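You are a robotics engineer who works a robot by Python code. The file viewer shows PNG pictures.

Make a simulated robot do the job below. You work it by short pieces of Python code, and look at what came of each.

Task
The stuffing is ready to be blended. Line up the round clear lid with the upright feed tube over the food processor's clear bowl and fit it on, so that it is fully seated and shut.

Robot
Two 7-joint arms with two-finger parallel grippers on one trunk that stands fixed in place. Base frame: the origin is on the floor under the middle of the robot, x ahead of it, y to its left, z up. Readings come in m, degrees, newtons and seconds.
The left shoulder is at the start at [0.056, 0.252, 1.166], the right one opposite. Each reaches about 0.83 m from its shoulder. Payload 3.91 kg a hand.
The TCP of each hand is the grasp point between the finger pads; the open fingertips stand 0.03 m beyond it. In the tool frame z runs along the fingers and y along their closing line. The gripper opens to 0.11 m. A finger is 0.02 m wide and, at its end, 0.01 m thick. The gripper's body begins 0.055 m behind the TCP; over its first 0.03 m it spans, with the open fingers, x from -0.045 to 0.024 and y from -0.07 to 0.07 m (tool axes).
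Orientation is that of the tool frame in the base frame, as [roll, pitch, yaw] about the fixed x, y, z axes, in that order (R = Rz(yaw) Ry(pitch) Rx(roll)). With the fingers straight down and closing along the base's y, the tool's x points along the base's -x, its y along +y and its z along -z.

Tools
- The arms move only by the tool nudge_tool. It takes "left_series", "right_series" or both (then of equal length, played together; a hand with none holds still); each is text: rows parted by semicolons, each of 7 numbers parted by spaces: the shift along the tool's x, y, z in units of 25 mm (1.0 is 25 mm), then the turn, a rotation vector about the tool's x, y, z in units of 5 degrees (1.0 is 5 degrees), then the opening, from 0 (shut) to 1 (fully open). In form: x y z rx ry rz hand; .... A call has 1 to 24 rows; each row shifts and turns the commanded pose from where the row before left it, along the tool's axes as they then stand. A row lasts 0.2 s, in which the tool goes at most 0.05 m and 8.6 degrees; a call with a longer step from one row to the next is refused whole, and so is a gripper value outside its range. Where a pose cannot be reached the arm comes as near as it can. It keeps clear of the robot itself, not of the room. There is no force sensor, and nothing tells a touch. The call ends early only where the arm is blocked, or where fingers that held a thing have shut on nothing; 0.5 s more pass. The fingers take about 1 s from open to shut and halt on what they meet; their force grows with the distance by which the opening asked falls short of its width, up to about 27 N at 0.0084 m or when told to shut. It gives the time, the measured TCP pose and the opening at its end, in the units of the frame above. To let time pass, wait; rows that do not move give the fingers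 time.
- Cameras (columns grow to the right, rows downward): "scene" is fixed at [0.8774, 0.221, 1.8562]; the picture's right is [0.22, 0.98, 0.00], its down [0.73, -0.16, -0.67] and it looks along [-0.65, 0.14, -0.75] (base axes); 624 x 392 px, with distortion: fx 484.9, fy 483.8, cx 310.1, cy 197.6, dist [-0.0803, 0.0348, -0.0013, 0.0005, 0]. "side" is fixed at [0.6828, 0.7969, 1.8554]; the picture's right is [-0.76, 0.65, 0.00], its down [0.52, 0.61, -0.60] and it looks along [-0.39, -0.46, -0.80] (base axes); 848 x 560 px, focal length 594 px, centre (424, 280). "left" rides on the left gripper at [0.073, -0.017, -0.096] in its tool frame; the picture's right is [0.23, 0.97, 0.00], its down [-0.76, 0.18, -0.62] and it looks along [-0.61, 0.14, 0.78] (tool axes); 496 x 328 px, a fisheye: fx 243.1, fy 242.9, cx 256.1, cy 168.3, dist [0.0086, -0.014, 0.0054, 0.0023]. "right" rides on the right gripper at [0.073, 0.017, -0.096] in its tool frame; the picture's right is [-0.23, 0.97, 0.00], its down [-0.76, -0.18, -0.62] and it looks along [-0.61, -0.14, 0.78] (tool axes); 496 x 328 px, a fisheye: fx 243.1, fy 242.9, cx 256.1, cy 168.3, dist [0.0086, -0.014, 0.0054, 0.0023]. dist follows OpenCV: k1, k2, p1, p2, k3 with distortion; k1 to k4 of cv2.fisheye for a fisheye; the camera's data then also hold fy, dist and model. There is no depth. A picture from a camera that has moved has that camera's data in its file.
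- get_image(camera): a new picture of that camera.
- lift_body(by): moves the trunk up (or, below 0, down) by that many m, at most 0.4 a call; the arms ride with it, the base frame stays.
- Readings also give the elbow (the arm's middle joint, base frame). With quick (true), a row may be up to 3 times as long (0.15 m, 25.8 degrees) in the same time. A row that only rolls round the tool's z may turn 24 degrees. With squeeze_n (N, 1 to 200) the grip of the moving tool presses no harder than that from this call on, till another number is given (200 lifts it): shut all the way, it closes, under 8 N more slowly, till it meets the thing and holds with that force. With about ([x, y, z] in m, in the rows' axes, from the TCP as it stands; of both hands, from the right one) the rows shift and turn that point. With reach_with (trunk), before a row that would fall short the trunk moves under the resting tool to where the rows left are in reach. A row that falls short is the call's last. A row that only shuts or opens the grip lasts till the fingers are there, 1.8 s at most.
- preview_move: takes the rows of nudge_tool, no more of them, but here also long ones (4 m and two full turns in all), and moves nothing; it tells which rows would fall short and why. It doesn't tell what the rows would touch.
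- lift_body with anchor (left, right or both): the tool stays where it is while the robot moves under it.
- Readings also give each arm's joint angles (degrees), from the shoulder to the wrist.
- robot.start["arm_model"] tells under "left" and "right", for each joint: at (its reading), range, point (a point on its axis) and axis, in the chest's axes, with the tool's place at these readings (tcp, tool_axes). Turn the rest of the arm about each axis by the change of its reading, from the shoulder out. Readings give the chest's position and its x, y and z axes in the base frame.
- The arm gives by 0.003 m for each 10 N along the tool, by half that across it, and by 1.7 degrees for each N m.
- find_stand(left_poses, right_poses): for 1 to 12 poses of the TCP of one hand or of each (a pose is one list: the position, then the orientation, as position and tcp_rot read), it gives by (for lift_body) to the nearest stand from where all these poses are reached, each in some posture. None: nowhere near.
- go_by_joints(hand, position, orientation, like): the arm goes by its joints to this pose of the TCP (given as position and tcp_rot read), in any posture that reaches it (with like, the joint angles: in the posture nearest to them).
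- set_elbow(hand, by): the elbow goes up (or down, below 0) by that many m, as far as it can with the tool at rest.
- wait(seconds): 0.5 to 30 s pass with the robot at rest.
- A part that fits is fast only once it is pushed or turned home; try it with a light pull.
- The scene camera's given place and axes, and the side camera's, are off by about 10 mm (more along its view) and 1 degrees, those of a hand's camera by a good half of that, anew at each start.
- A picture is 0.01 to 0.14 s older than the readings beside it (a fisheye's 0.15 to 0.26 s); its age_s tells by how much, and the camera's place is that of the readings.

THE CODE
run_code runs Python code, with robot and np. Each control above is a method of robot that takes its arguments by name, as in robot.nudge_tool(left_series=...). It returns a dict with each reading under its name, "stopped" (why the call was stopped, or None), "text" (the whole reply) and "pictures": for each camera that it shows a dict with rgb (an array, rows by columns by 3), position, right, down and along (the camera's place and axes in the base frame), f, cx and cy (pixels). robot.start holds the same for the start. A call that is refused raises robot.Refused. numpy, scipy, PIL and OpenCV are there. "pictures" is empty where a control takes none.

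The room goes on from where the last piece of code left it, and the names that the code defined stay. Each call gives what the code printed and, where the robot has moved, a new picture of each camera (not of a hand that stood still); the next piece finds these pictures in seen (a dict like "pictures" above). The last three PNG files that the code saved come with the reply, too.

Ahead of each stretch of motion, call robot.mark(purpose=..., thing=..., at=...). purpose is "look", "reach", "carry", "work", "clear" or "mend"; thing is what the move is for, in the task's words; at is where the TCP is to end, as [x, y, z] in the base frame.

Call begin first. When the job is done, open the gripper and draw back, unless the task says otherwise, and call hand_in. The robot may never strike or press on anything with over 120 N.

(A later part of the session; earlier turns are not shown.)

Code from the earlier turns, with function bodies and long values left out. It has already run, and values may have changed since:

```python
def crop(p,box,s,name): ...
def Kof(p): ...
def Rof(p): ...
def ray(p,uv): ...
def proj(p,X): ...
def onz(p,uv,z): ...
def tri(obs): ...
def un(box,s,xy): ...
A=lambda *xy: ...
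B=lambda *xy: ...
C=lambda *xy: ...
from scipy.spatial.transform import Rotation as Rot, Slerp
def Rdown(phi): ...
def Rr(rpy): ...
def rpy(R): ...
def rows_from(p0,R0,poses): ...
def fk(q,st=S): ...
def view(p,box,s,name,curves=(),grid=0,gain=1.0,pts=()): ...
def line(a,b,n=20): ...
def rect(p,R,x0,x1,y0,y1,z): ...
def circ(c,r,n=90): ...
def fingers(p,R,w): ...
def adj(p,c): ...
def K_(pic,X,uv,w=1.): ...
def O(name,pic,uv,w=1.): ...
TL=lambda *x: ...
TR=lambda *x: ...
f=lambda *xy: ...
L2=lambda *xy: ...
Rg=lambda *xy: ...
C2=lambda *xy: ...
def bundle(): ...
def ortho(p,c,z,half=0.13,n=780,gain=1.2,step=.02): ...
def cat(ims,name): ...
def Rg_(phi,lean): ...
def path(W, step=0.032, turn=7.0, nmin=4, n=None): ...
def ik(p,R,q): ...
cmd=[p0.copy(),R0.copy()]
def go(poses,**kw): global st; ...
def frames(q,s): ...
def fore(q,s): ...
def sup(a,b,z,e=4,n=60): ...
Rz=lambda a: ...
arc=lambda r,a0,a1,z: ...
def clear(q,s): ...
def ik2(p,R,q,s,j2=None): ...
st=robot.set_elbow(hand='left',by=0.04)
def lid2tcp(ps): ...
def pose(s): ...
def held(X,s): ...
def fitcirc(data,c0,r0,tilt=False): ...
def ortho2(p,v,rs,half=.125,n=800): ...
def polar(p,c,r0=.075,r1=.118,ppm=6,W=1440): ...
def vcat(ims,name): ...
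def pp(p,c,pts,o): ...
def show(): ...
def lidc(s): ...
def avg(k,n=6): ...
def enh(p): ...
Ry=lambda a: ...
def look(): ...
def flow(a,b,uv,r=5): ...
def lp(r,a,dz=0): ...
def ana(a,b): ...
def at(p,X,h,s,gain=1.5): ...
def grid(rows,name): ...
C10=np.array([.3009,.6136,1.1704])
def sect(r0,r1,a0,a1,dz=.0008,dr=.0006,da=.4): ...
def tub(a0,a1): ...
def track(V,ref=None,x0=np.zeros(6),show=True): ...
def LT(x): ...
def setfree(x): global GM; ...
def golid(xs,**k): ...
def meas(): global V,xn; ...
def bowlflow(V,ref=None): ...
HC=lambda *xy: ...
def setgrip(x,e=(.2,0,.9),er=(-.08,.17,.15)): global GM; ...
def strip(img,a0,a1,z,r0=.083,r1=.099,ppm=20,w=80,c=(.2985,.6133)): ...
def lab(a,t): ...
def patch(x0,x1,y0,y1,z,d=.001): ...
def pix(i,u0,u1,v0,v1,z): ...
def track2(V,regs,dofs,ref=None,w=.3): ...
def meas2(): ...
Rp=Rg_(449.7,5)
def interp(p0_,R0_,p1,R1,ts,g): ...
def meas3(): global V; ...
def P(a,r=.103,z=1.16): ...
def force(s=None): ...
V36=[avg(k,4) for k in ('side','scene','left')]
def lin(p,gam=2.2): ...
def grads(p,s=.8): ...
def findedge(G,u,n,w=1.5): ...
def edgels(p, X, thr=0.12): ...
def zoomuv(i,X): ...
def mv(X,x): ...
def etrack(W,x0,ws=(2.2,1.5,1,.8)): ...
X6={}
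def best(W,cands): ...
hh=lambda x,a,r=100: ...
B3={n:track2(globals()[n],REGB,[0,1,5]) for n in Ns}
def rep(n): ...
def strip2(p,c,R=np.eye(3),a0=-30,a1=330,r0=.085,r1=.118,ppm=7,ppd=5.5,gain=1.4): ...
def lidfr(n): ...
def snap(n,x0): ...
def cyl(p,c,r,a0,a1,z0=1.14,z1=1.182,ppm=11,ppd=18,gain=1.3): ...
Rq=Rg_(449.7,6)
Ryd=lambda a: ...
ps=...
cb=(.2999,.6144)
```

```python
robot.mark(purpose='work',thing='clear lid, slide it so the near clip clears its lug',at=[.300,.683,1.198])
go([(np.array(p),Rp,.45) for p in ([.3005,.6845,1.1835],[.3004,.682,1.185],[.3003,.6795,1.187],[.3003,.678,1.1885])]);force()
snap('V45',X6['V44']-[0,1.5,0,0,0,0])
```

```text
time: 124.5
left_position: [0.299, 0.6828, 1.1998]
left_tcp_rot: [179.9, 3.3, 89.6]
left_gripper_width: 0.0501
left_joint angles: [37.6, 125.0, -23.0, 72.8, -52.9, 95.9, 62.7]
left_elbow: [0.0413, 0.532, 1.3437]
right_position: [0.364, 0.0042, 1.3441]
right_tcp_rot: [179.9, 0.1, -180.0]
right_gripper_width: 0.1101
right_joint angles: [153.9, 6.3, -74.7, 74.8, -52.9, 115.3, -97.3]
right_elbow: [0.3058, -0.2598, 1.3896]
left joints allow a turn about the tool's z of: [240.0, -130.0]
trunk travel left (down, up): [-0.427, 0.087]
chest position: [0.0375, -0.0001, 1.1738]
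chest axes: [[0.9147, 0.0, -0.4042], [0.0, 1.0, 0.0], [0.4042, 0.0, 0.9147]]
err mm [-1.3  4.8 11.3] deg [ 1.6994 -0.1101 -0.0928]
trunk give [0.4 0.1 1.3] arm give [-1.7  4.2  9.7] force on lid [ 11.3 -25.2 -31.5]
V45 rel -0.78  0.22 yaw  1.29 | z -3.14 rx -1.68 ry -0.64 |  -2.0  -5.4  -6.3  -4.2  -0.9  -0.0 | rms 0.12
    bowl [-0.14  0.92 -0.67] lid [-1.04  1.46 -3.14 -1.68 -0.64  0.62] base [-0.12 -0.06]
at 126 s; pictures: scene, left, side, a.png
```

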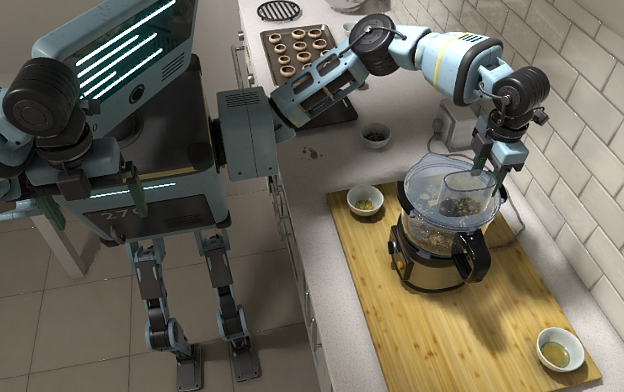

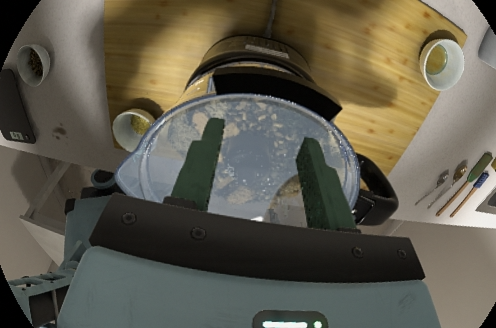

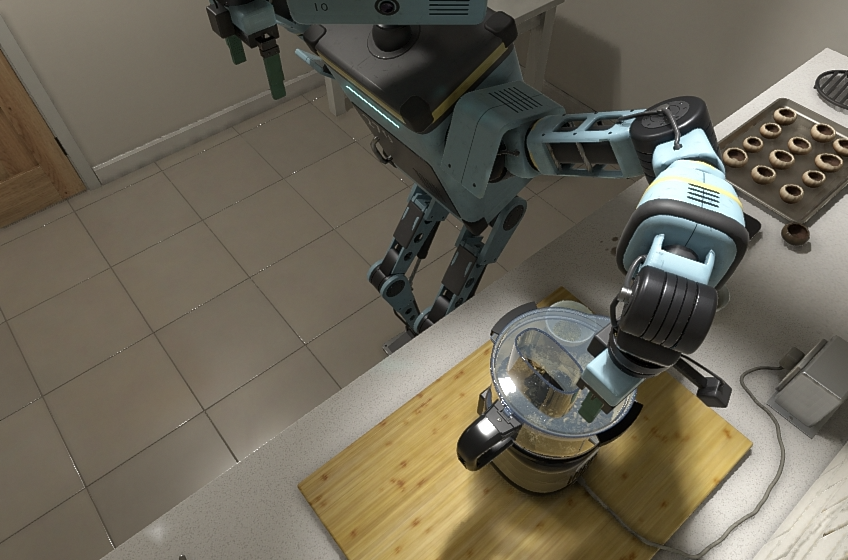

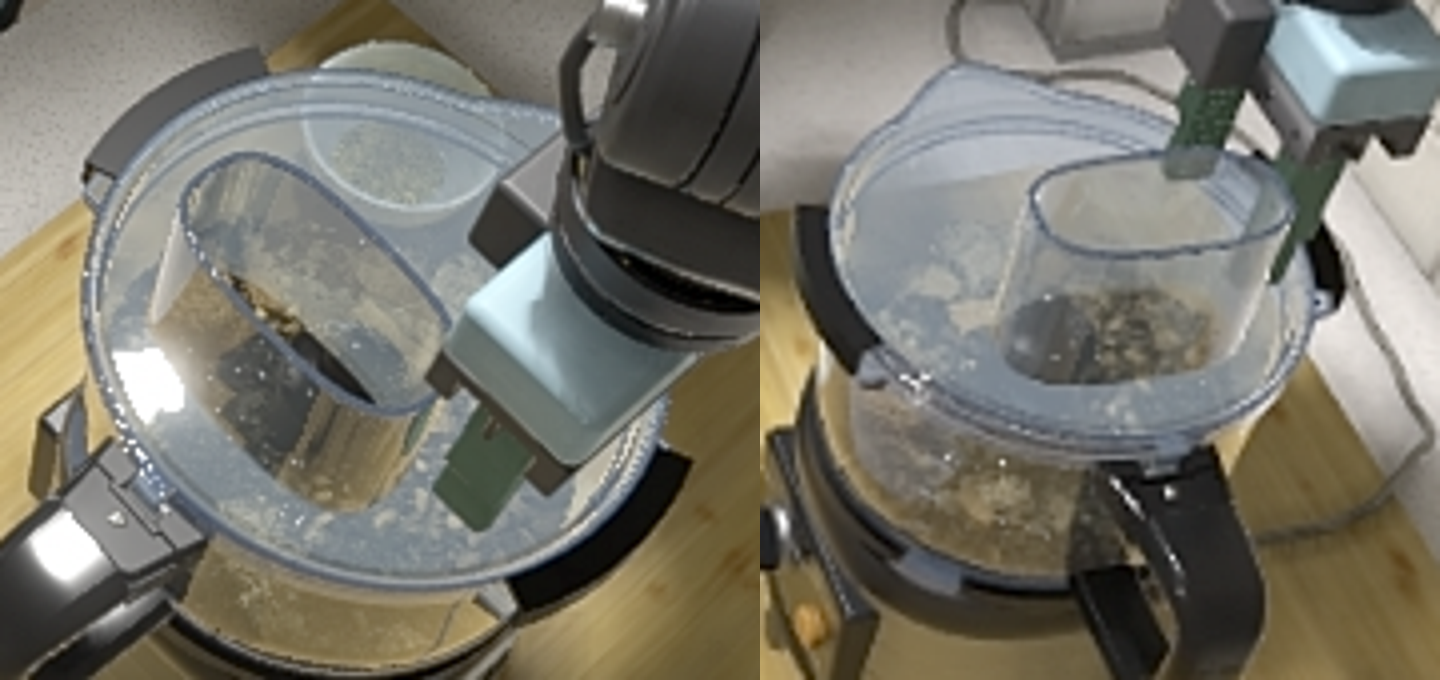

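```python
def lidcyl(n,r,**k):
    p=dict(globals()[n][2]);T=LT(X6[n]);R=T[:3,:3]
    p['position']=R.T@(p['position']-T[:3,3])+C10
    for key in('right','down','along'):p[key]=R.T@np.array(p[key])
    return cyl(p,C10[:2]+[-.0006,0],r,55,130,gain=2,**k)
grid([[lidcyl(n,.1066,ppd=13) for n in ns] for ns in(('V35','V36'),('V43','V44'),('V45','V45'))],'a.png')
grid([[at(globals()[n][2],np.array([[.259,.709,1.158]]),22,14,gain=1.8) for n in ns] for ns in(('V35','V36','V43'),('V44','V45','V45'))],'b.png')
```

```text
at 126 s; pictures: a.png, b.png
```

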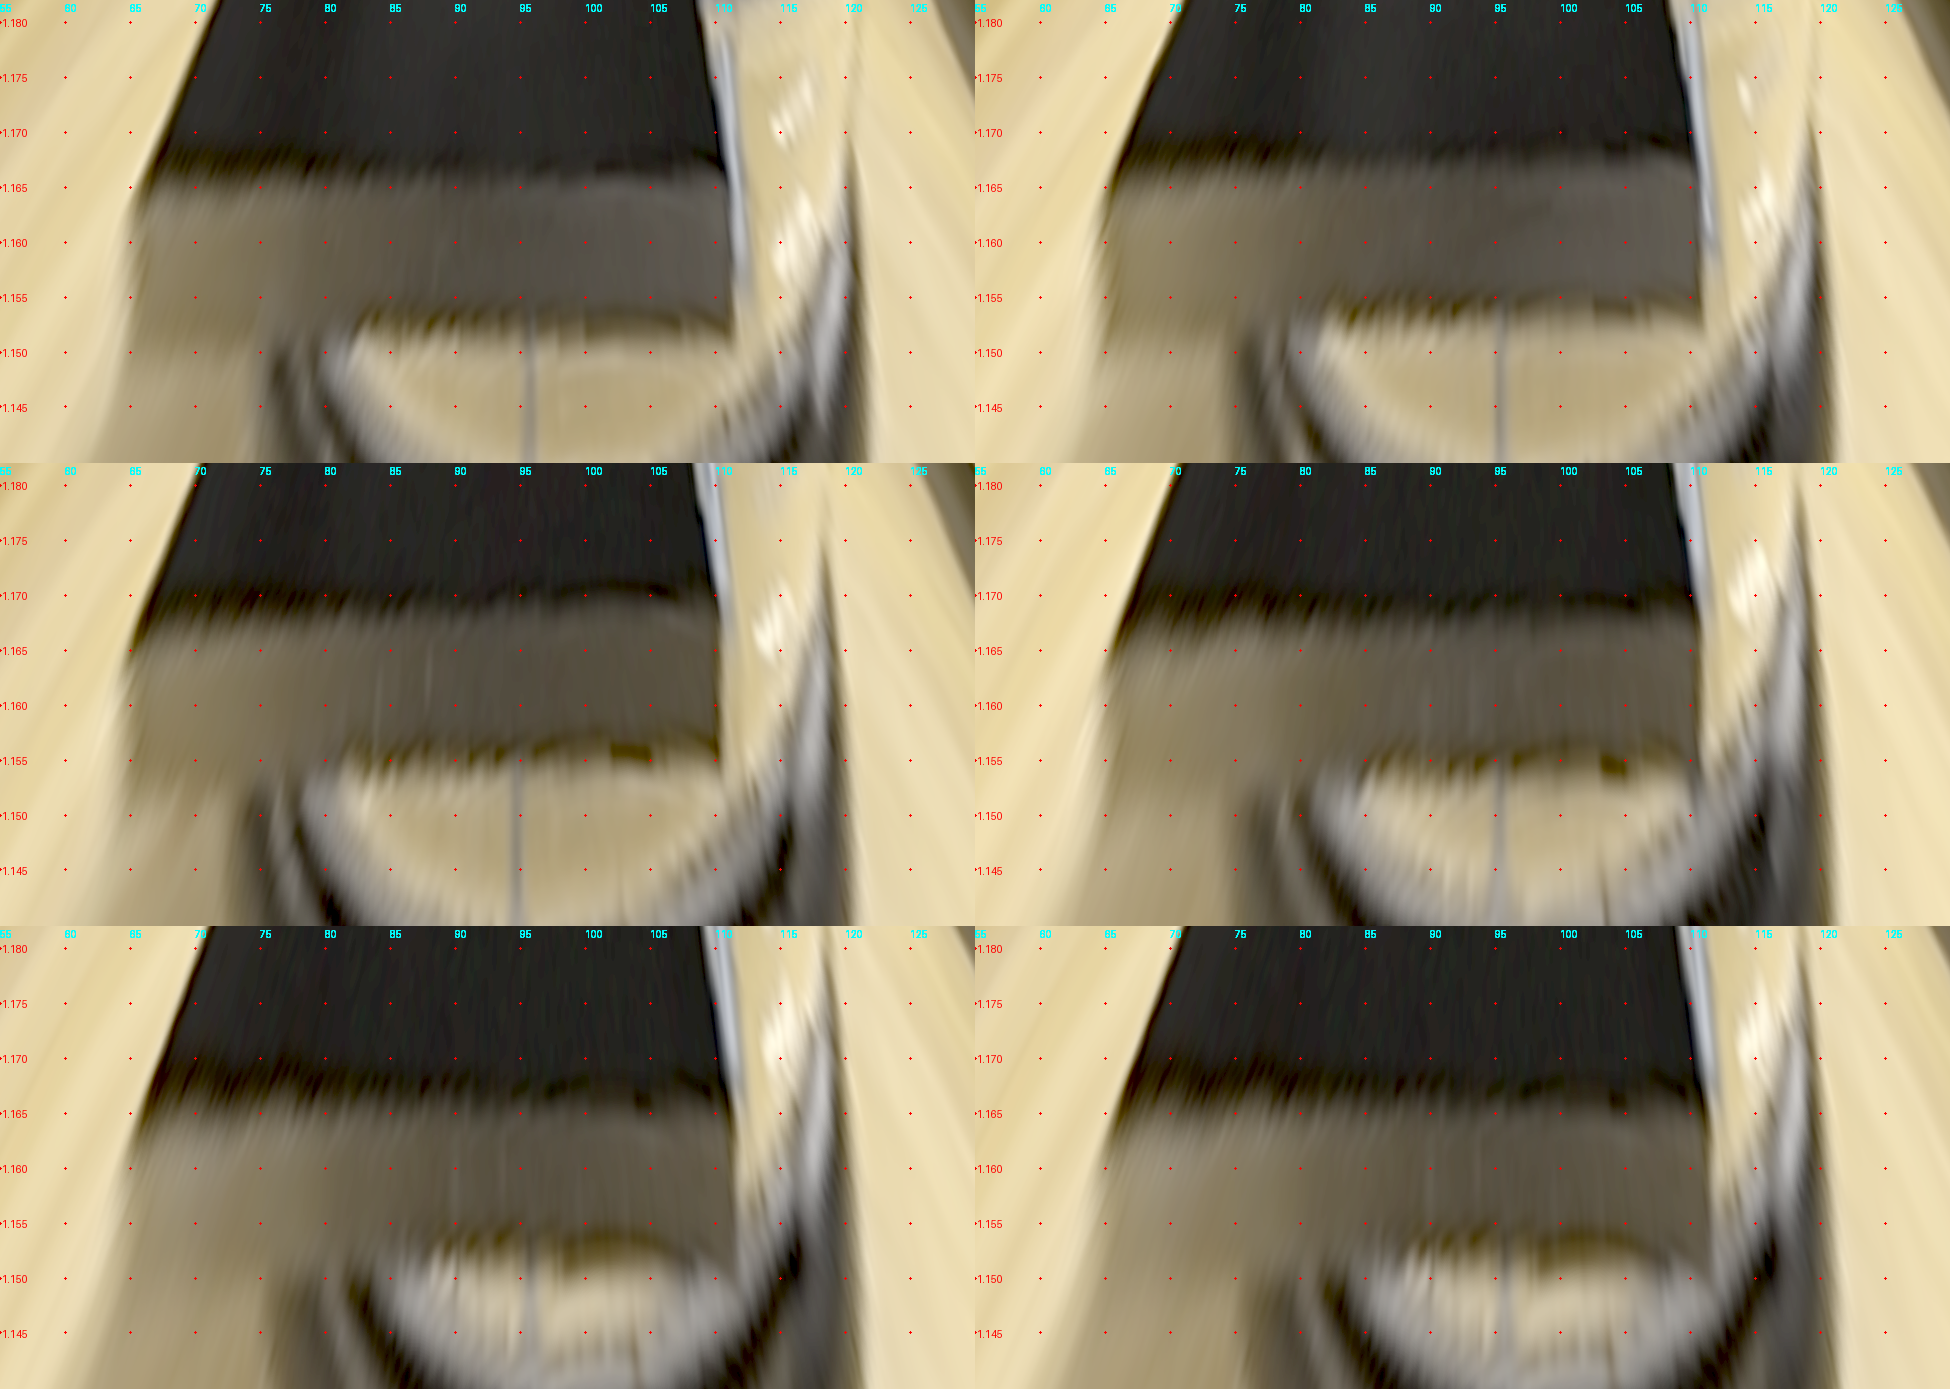

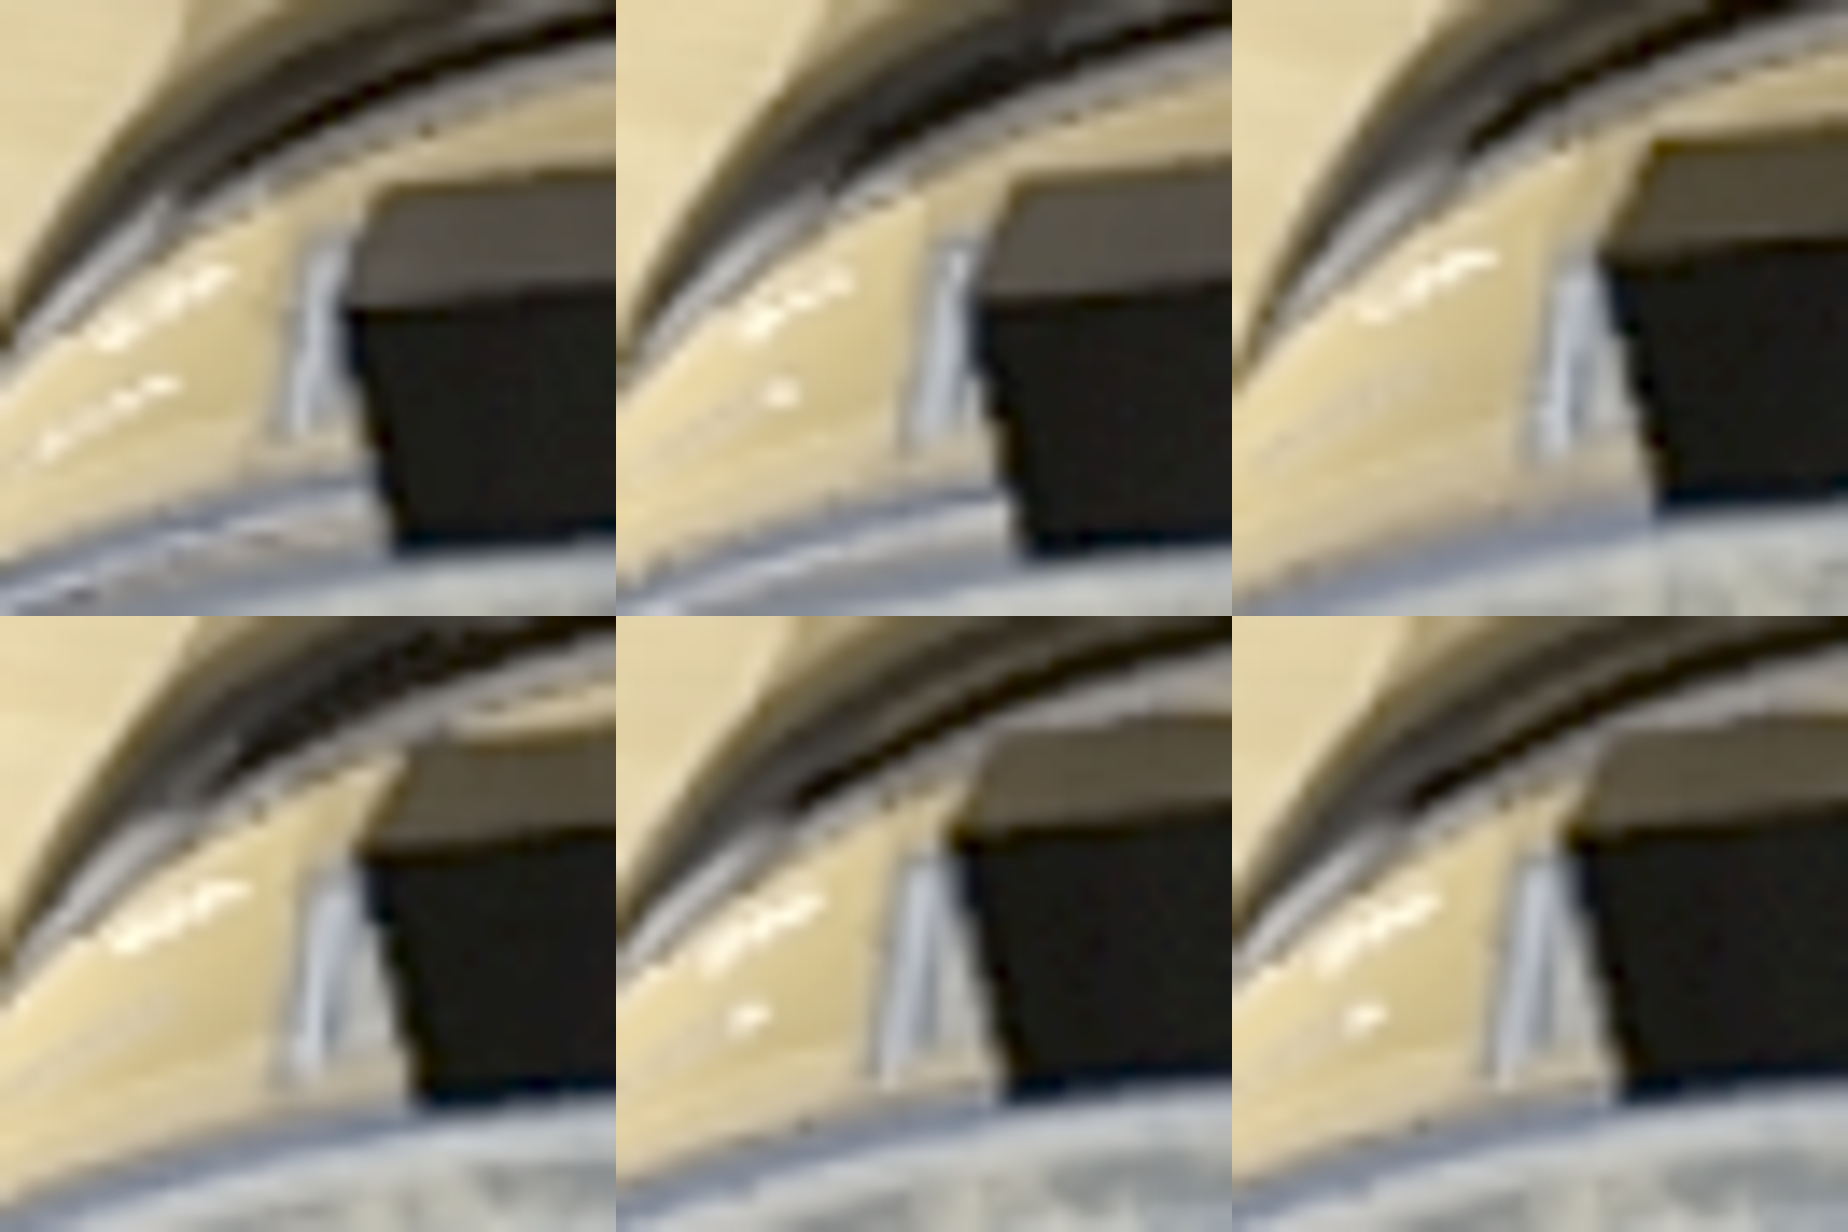

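```python
ps=[(np.array([.3002,.6815,1.194]),Rp,.45),(np.array([.300,.6835,1.202]),Rp,.45)]
gx=.3452;gy=.6150
ps+=path([[.300,.6835,1.202,449.7,5,.45],[.311,.686,1.2125,449.7,5.3,.55],[.338,.679,1.216,449.7,6,.72],[gx,.653,1.216,449.7,6.5,.72],[gx,gy,1.216,449.7,7,.66]],step=.017)
robot.mark(purpose='mend',thing='clear lid, by its feed tube',at=[gx,gy,1.216])
go(ps+[(ps[-1][0].copy(),ps[-1][1],0)]);st0=st;e0=np.array(st['left_position'])-cmd[0]
snap('V46',X6['V43'])
```

```text
time: 129.2
left_position: [0.3455, 0.6151, 1.2163]
left_tcp_rot: [-179.7, 7.2, 89.5]
left_gripper_width: 0.0519
left_joint angles: [29.8, 128.1, -13.5, 76.6, -45.1, 96.1, 71.4]
left_elbow: [0.0654, 0.5196, 1.3673]
right_position: [0.3658, 0.0054, 1.3446]
right_tcp_rot: [179.9, 0.1, -180.0]
right_gripper_width: 0.1101
right_joint angles: [153.9, 6.3, -74.7, 74.8, -52.9, 115.3, -97.3]
right_elbow: [0.3058, -0.2598, 1.3896]
left joints allow a turn about the tool's z of: [250.0, -120.0]
trunk travel left (down, up): [-0.427, 0.087]
chest position: [0.0377, 0.0003, 1.173]
chest axes: [[0.9144, 0.0, -0.4049], [0.0, 1.0, 0.0001], [0.4049, -0.0001, 0.9144]]
err mm [0.3 0.1 0.3] deg [-0.1979  0.2991 -0.2371]
V46 rel -0.61  0.37 yaw  1.26 | z -2.01 rx -1.16 ry -0.18 |  -1.7  -3.8  -4.0  -2.3  -0.3  -0.0 | rms 0.09
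    bowl [-0.15  0.59 -0.63] lid [-0.79  1.18 -2.01 -1.16 -0.18  0.63] base [-0.15 -0.07]
at 129 s; pictures: scene, left, side, a.png
```

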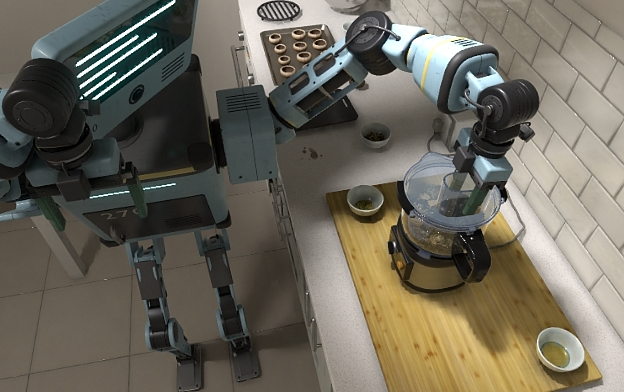

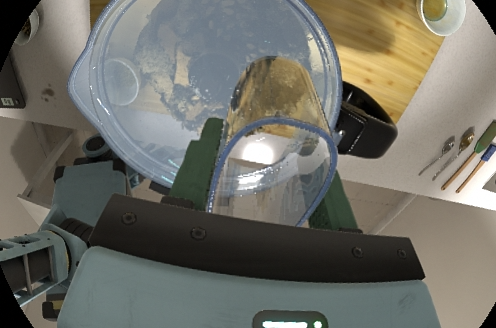

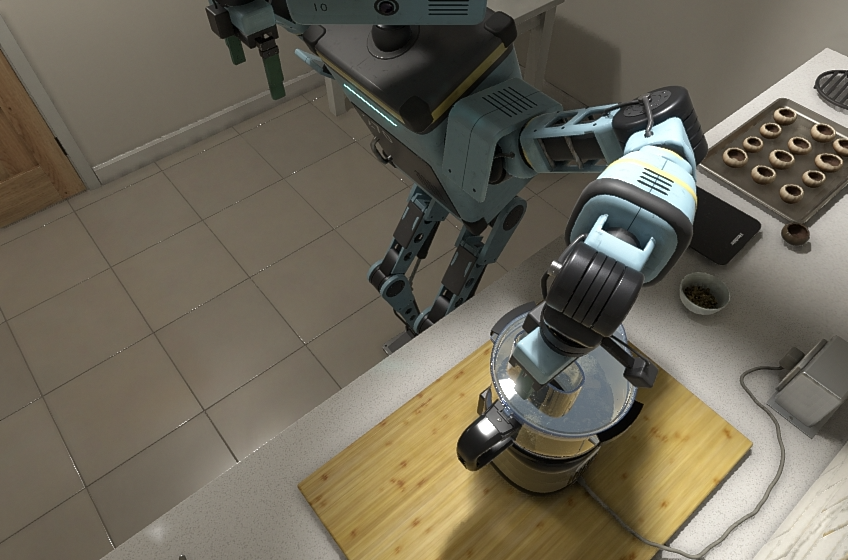

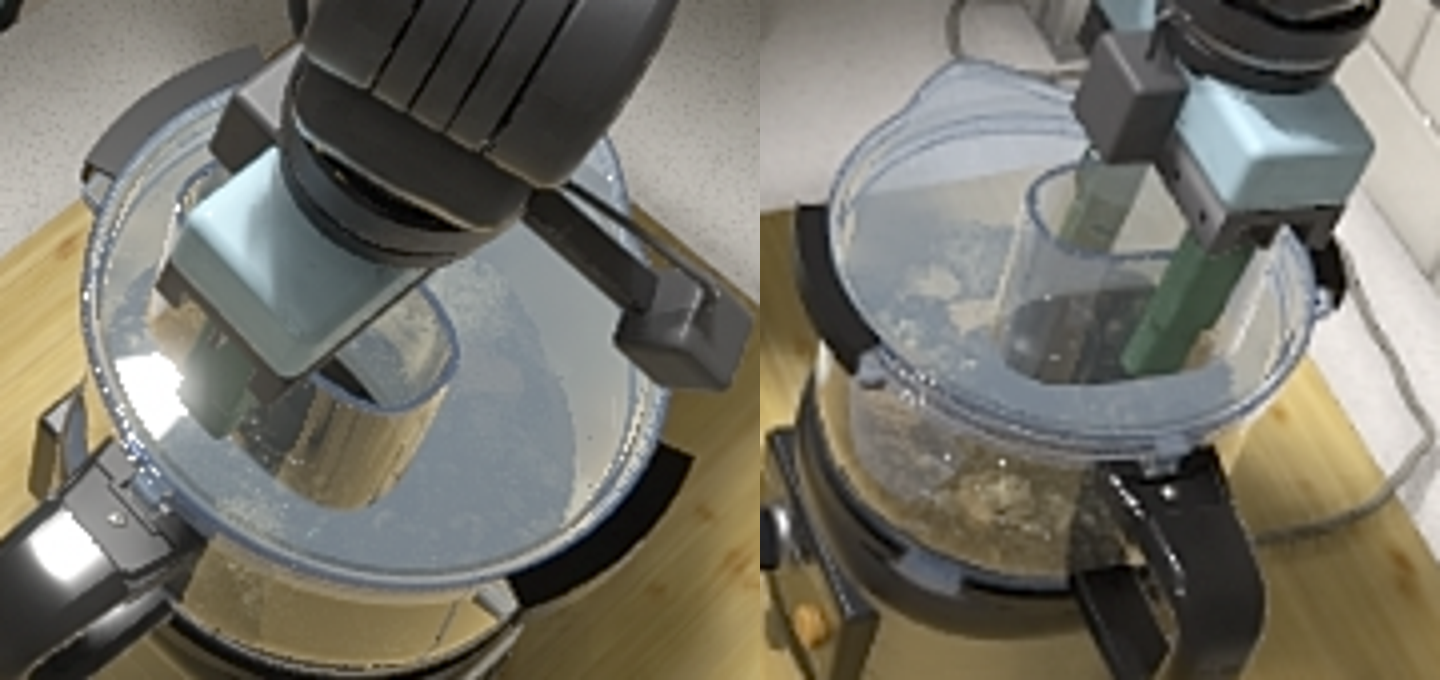

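```python
Tc=np.eye(4);Tc[:3,:3]=cmd[1];Tc[:3,3]=cmd[0];GM=np.linalg.inv(LT(X6['V46']))@Tc
xc=np.array([-.45,.2,19.8,.09,-.35,.62])
xs=[[-.75,.9,1.5,-.4,-.2,.62],[-.65,.5,8,0,-.3,.62],[-.5,.25,16,.09,-.35,.62],xc]
robot.mark(purpose='mend',thing='clear lid, lift it clear and centre it',at=[float(v) for v in (LT(xc)@GM)[:3,3]])
golid(xs)
snap('V47',xc-[0,0,.6,0,.1,0])
```

```text
time: 130.5
left_position: [0.3469, 0.6128, 1.239]
left_tcp_rot: [179.9, 5.8, 89.6]
left_gripper_width: 0.0519
left_joint angles: [29.2, 130.1, -12.0, 75.0, -44.6, 97.6, 71.0]
left_elbow: [0.0646, 0.514, 1.3759]
right_position: [0.366, 0.0057, 1.3446]
right_tcp_rot: [179.9, 0.1, -180.0]
right_gripper_width: 0.1101
right_joint angles: [153.9, 6.3, -74.7, 74.8, -52.9, 115.3, -97.3]
right_elbow: [0.3058, -0.2598, 1.3896]
left joints allow a turn about the tool's z of: [250.0, -110.0]
trunk travel left (down, up): [-0.427, 0.087]
chest position: [0.0379, 0.0006, 1.173]
chest axes: [[0.9143, 0.0, -0.4051], [0.0, 1.0, -0.0002], [0.4051, 0.0002, 0.9143]]
err mm [ 1.4987 -0.1768  1.0666] deg [-0.0526  0.0621 -0.0851]
V47 rel  0.20 -0.19 yaw  1.40 | z 19.04 rx  0.08 ry -0.56 |  20.0  19.5  18.8  18.1  18.5  19.3 | rms 0.11
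    bowl [-0.13  0.53 -0.66] lid [-0.03  0.32 19.04  0.08 -0.56  0.74] base [-0.12 -0.06]
at 130 s; pictures: scene, left, side, a.png
```

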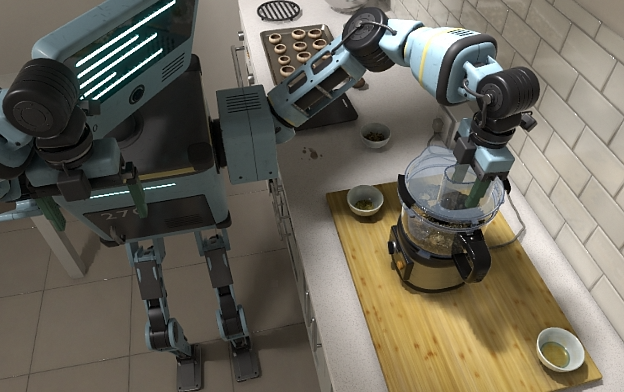

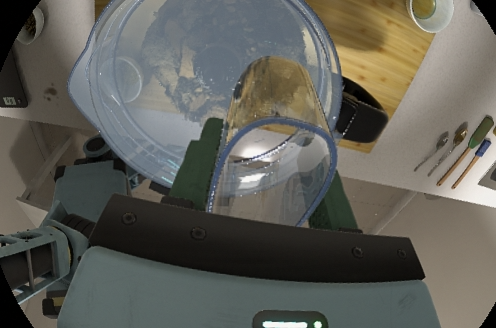

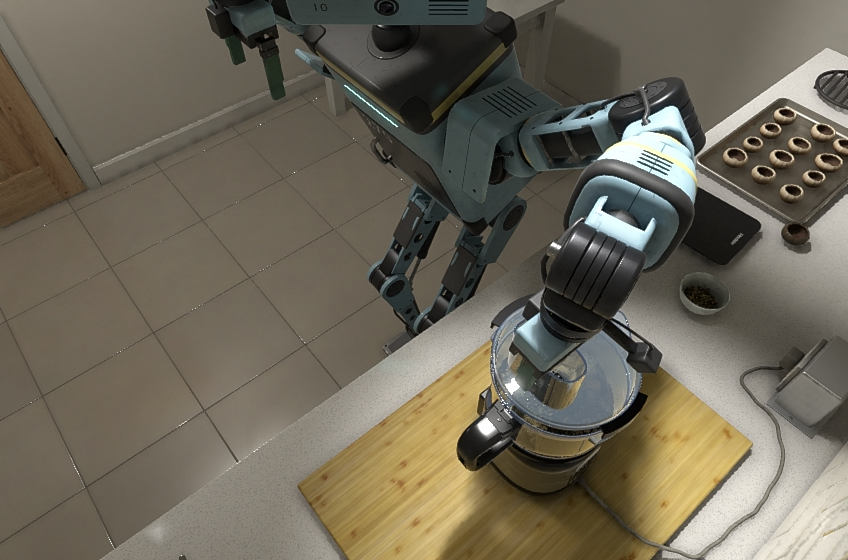

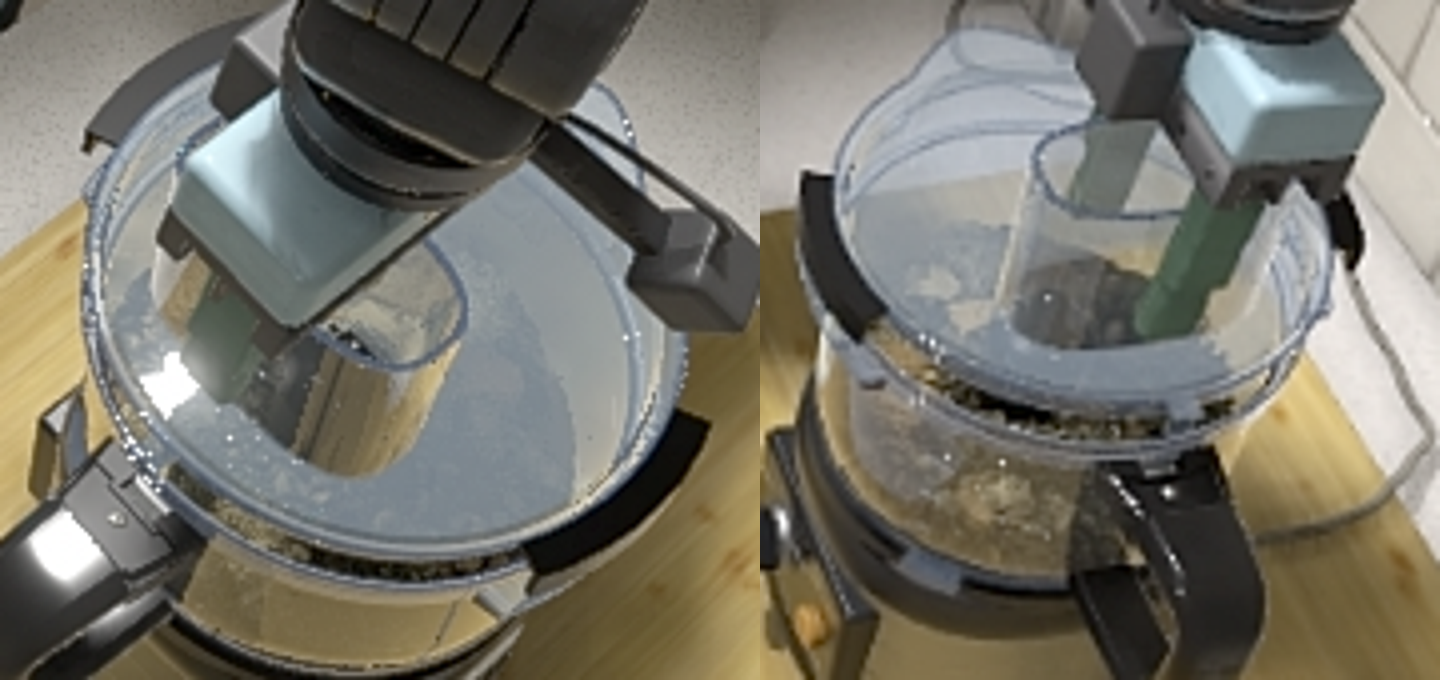

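```python
xc=xc+[-.28,-.12,0,0,.05,-.1]
robot.mark(purpose='work',thing='clear lid, let it settle level into the bowl',at=[float(v) for v in (LT(xc)@GM)[:3,3]])
golid([xc]);snap('V48',X6['V47'])
x=X6['V48'];b=B3['V48']
if abs(x[1]-b[1]+.3)<.18 and abs(x[0]-b[0]+.15)<.35:
    go([(cmd[0].copy(),cmd[1],.72)])
    snap('V49',[-.7,.4,-1,0.06,-.4,.6])
```

```text
time: 130.8
left_position: [0.3464, 0.6128, 1.2386]
left_tcp_rot: [179.9, 5.8, 89.6]
left_gripper_width: 0.0519
left_joint angles: [29.4, 130.1, -12.1, 75.1, -44.7, 97.5, 71.1]
left_elbow: [0.0646, 0.514, 1.3759]
right_position: [0.3658, 0.0056, 1.3446]
right_tcp_rot: [179.9, 0.1, -180.0]
right_gripper_width: 0.1101
right_joint angles: [153.9, 6.3, -74.7, 74.8, -52.9, 115.3, -97.3]
right_elbow: [0.3058, -0.2598, 1.3896]
left joints allow a turn about the tool's z of: [250.0, -110.0]
trunk travel left (down, up): [-0.427, 0.087]
chest position: [0.0377, 0.0005, 1.173]
chest axes: [[0.9143, 0.0, -0.4049], [0.0, 1.0, -0.0001], [0.4049, 0.0001, 0.9143]]
err mm [1.2385 0.0217 0.7059] deg [-0.0526  0.0121  0.0149]
V48 rel -0.08 -0.24 yaw  1.39 | z 18.65 rx  0.12 ry -0.62 |  19.7  19.3  18.4  17.6  18.0  18.9 | rms 0.11
    bowl [-0.14  0.54 -0.66] lid [-0.34  0.28 18.65  0.12 -0.62  0.73] base [-0.12 -0.06]
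time: 131.6
left_position: [0.3446, 0.6131, 1.2369]
left_tcp_rot: [179.9, 5.8, 89.6]
left_gripper_width: 0.0788
left_joint angles: [29.5, 130.1, -12.1, 75.3, -44.6, 97.4, 71.2]
left_elbow: [0.0661, 0.5113, 1.3775]
right_position: [0.3659, 0.0056, 1.3445]
right_tcp_rot: [179.9, 0.0, -180.0]
right_gripper_width: 0.1101
right_joint angles: [153.9, 6.3, -74.7, 74.8, -52.9, 115.3, -97.3]
right_elbow: [0.3058, -0.2598, 1.3896]
left joints allow a turn about the tool's z of: [250.0, -110.0]
trunk travel left (down, up): [-0.427, 0.087]
chest position: [0.0377, 0.0005, 1.173]
chest axes: [[0.9143, 0.0, -0.405], [0.0, 1.0, -0.0001], [0.405, 0.0, 0.9143]]
err mm [-0.5615  0.3217 -0.9941] deg [-0.0526  0.0121  0.0149]
V49 rel  0.41 -0.59 yaw  1.49 | z  3.02 rx -1.12 ry -1.95 |   6.4   2.6  -0.1  -0.4   3.5   6.1 | rms 0.11
    bowl [-0.12  0.32 -0.71] lid [-0.09 -0.06  3.02 -1.12 -1.95  0.78] base [-0.16 -0.06]
at 132 s; pictures: scene, left, side, a.png
```

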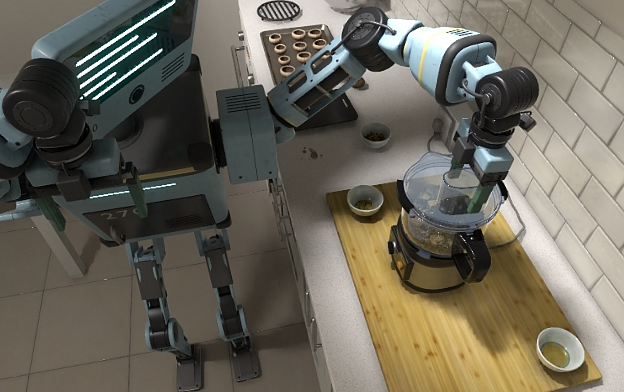

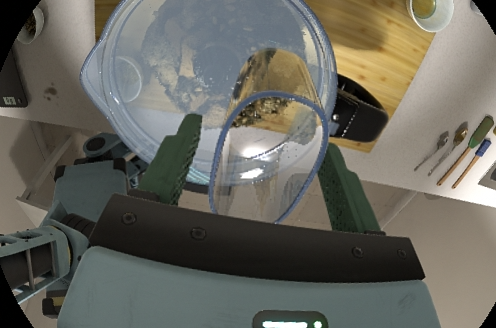

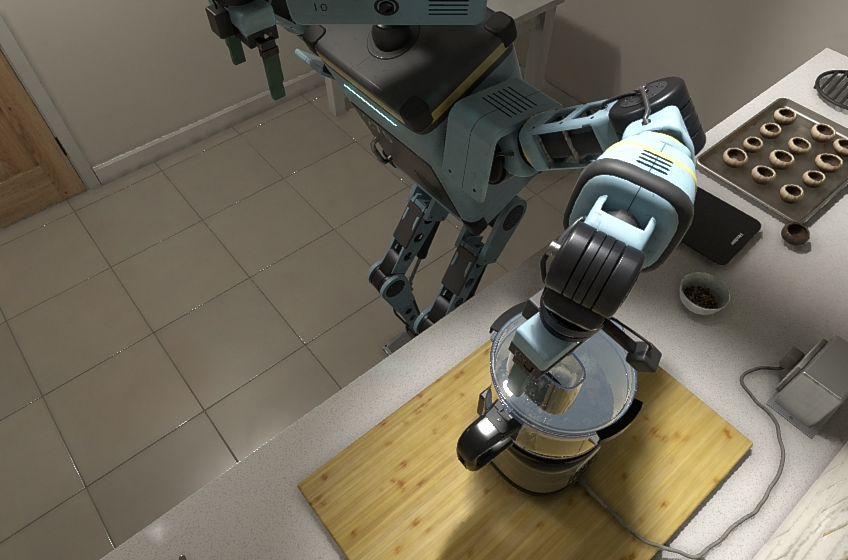

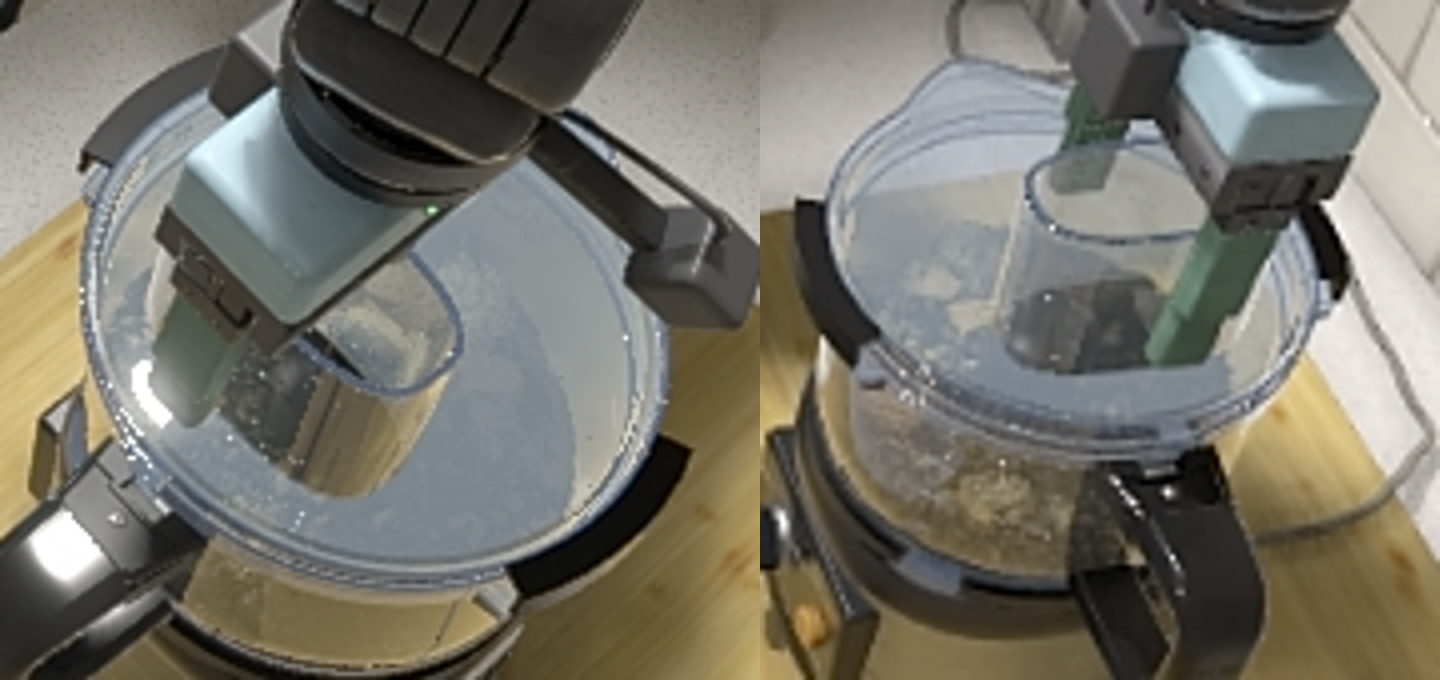

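```python
T=LT(X6['V49'])@GM;pg=T[:3,3];Rg1=Ryd(-1.0)@Rg_(449.8,7);print(pg)
robot.mark(purpose='mend',thing='clear lid, by its feed tube',at=[float(v) for v in pg])
go([((cmd[0]+pg)/2,Ryd(-.5)@Rg_(449.8,6.4),.68),(pg,Rg1,.62),(pg,Rg1,0)])
snap('V50',X6['V49'])
Tc=np.eye(4);Tc[:3,:3]=cmd[1];Tc[:3,3]=cmd[0];GM=np.linalg.inv(LT(X6['V50']))@Tc
b=B3['V50'];xc=np.array([b[0]-.8,b[1]-.25,20,.09,0,b[2]+1.25])
x=X6['V50'];xs=[x+(xc-x)*t for t in(.2,.55,.87,1)]
robot.mark(purpose='mend',thing='clear lid, lift it clear and centre it',at=[float(v) for v in (LT(xc)@GM)[:3,3]])
golid(xs)
snap('V51',xc-[0,0,.6,0,.1,0])
```

```text
[0.3444 0.6138 1.2224]
time: 133.5
left_position: [0.3436, 0.6141, 1.2228]
left_tcp_rot: [178.8, 7.1, 89.3]
left_gripper_width: 0.0521
left_joint angles: [31.3, 128.3, -13.8, 77.3, -45.0, 95.5, 71.6]
left_elbow: [0.0585, 0.5174, 1.3689]
right_position: [0.3658, 0.0055, 1.3446]
right_tcp_rot: [179.9, 0.1, -180.0]
right_gripper_width: 0.1101
right_joint angles: [153.9, 6.3, -74.7, 74.8, -52.9, 115.3, -97.3]
right_elbow: [0.3058, -0.2598, 1.3896]
left joints allow a turn about the tool's z of: [250.0, -110.0]
trunk travel left (down, up): [-0.427, 0.087]
chest position: [0.0376, 0.0004, 1.173]
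chest axes: [[0.9144, 0.0, -0.4049], [0.0, 1.0, 0.0], [0.4049, 0.0, 0.9144]]
err mm [-0.8069  0.2546  0.3993] deg [-0.1063 -0.1901 -0.3536]
V50 rel  0.40 -0.68 yaw  1.36 | z  3.11 rx -1.12 ry -1.88 |   6.4   2.6   0.1  -0.2   3.6   6.2 | rms 0.09
    bowl [-0.1   0.56 -0.61] lid [-0.07  0.09  3.11 -1.12 -1.88  0.75] base [-0.15 -0.07]
time: 135.9
left_position: [0.3457, 0.6127, 1.2375]
left_tcp_rot: [-179.2, 6.1, 89.6]
left_gripper_width: 0.0521
left_joint angles: [28.3, 130.3, -11.8, 74.3, -44.3, 98.4, 70.8]
left_elbow: [0.068, 0.5106, 1.3814]
right_position: [0.366, 0.0056, 1.3445]
right_tcp_rot: [179.9, 0.1, -180.0]
right_gripper_width: 0.1101
right_joint angles: [153.9, 6.3, -74.7, 74.8, -52.9, 115.3, -97.3]
right_elbow: [0.3058, -0.2598, 1.3896]
left joints allow a turn about the tool's z of: [250.0, -110.0]
trunk travel left (down, up): [-0.427, 0.087]
chest position: [0.0378, 0.0005, 1.173]
chest axes: [[0.9143, 0.0, -0.4051], [0.0, 1.0, -0.0001], [0.4051, 0.0001, 0.9143]]
err mm [ 0.5414 -0.2747 -0.3212] deg [-0.2985 -0.0961 -0.174 ]
V51 rel -0.87 -0.45 yaw  1.31 | z 20.14 rx -0.29 ry  0.21 |  19.8  19.5  19.8  20.5  20.7  20.5 | rms 0.12
    bowl [-0.1   0.51 -0.65] lid [-0.93  0.11 20.14 -0.29  0.21  0.66] base [-0.12 -0.07]
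at 137 s; pictures: scene, left, side, a.png
```

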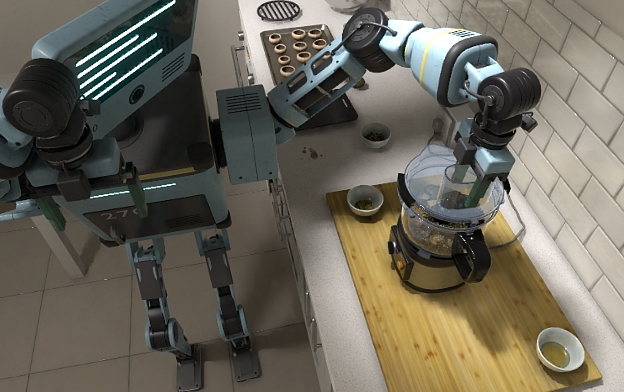

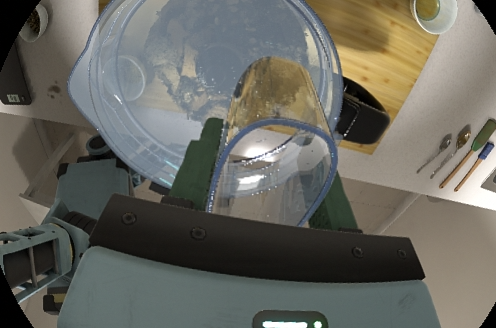

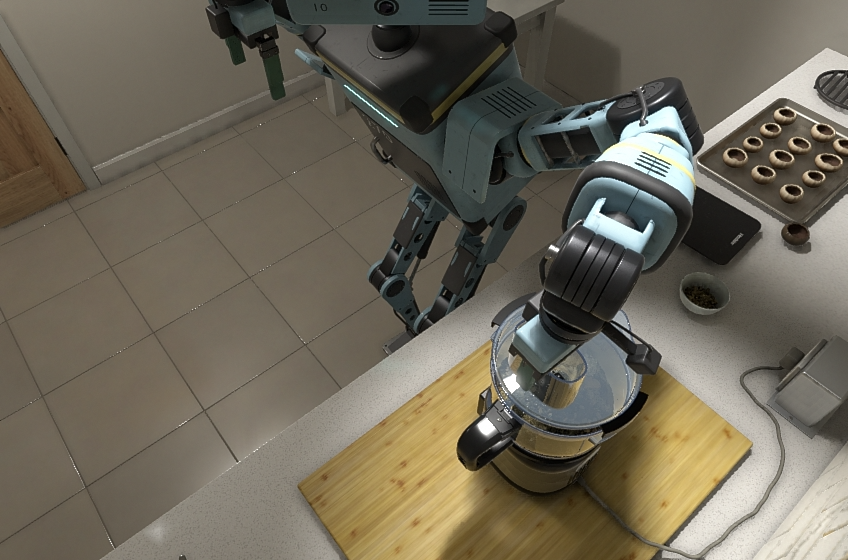

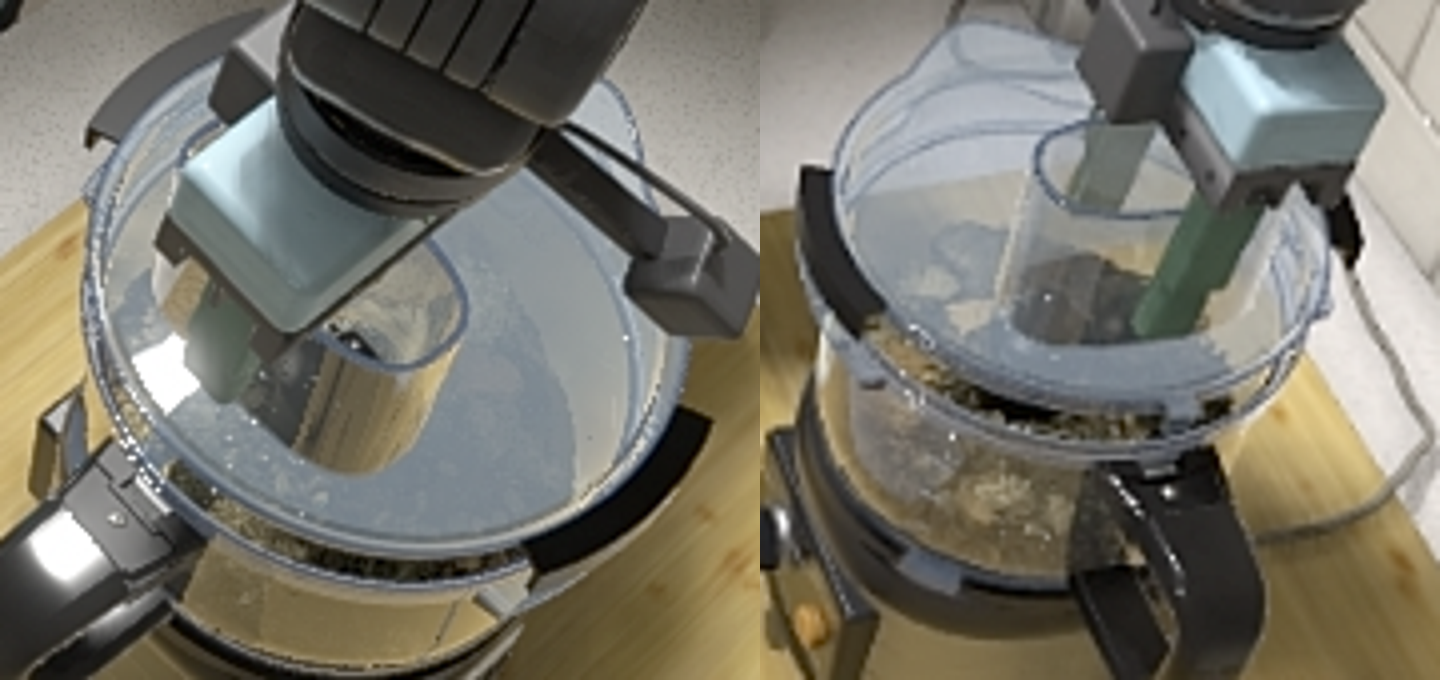

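```python
xc=xc+[.12,.23,0,.38,-.3,-.04]
robot.mark(purpose='work',thing='clear lid, let it settle level into the bowl',at=[float(v) for v in (LT(xc)@GM)[:3,3]])
golid([xc]);snap('V52',X6['V51'])
x=X6['V52'];b=B3['V52']
if abs(x[1]-b[1]+.16)<.13 and abs(x[0]-b[0]+.7)<.25 and abs(x[3]-.09)<.12:
    go([(cmd[0].copy(),cmd[1],.72)])
    snap('V53',[-.7,.4,-1,0.06,-.4,.6])
```

```text
time: 137.0
left_position: [0.3457, 0.6128, 1.2374]
left_tcp_rot: [-179.4, 5.7, 89.7]
left_gripper_width: 0.0521
left_joint angles: [28.5, 130.4, -11.9, 74.6, -44.5, 98.0, 70.9]
left_elbow: [0.0685, 0.5102, 1.3775]
right_position: [0.366, 0.0058, 1.3445]
right_tcp_rot: [179.9, 0.0, -180.0]
right_gripper_width: 0.1101
right_joint angles: [153.9, 6.3, -74.7, 74.8, -52.9, 115.3, -97.3]
right_elbow: [0.3058, -0.2598, 1.3896]
left joints allow a turn about the tool's z of: [250.0, -110.0]
trunk travel left (down, up): [-0.427, 0.087]
chest position: [0.0378, 0.0006, 1.173]
chest axes: [[0.9143, -0.0001, -0.4051], [0.0, 1.0, -0.0002], [0.4051, 0.0002, 0.9143]]
err mm [ 0.6693 -0.0564 -0.6479] deg [-0.281   0.0008 -0.0148]
V52 rel -0.55 -0.08 yaw  1.30 | z 20.31 rx  0.18 ry -0.01 |  20.3  20.6  20.6  20.3  20.0  20.0 | rms 0.11
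    bowl [-0.13  0.53 -0.66] lid [-0.68  0.41 20.31  0.18 -0.01  0.64] base [-0.11 -0.07]
time: 138.5
left_position: [0.3456, 0.6127, 1.2379]
left_tcp_rot: [-179.5, 5.5, 89.7]
left_gripper_width: 0.0787
left_joint angles: [28.6, 130.4, -11.9, 74.7, -44.6, 97.9, 70.9]
left_elbow: [0.0699, 0.5102, 1.3777]
right_position: [0.3658, 0.0055, 1.3445]
right_tcp_rot: [179.9, 0.1, -180.0]
right_gripper_width: 0.1101
right_joint angles: [153.9, 6.3, -74.7, 74.8, -52.9, 115.3, -97.3]
right_elbow: [0.3058, -0.2598, 1.3896]
left joints allow a turn about the tool's z of: [250.0, -110.0]
trunk travel left (down, up): [-0.427, 0.087]
chest position: [0.0377, 0.0004, 1.1731]
chest axes: [[0.9144, 0.0, -0.4049], [0.0, 1.0, 0.0], [0.4049, 0.0, 0.9144]]
err mm [ 0.5693 -0.1564 -0.1479] deg [-0.0815 -0.0998 -0.0053]
V53 rel -0.03  0.51 yaw  1.36 | z -0.00 rx  0.00 ry -0.12 |   0.2   0.1  -0.1  -0.2  -0.1   0.1 | rms 0.10
    bowl [-0.11  0.34 -0.7 ] lid [-0.16  0.85 -0.    0.   -0.12  0.66] base [-0.16 -0.07]
at 139 s; pictures: scene, left, side, a.png
```

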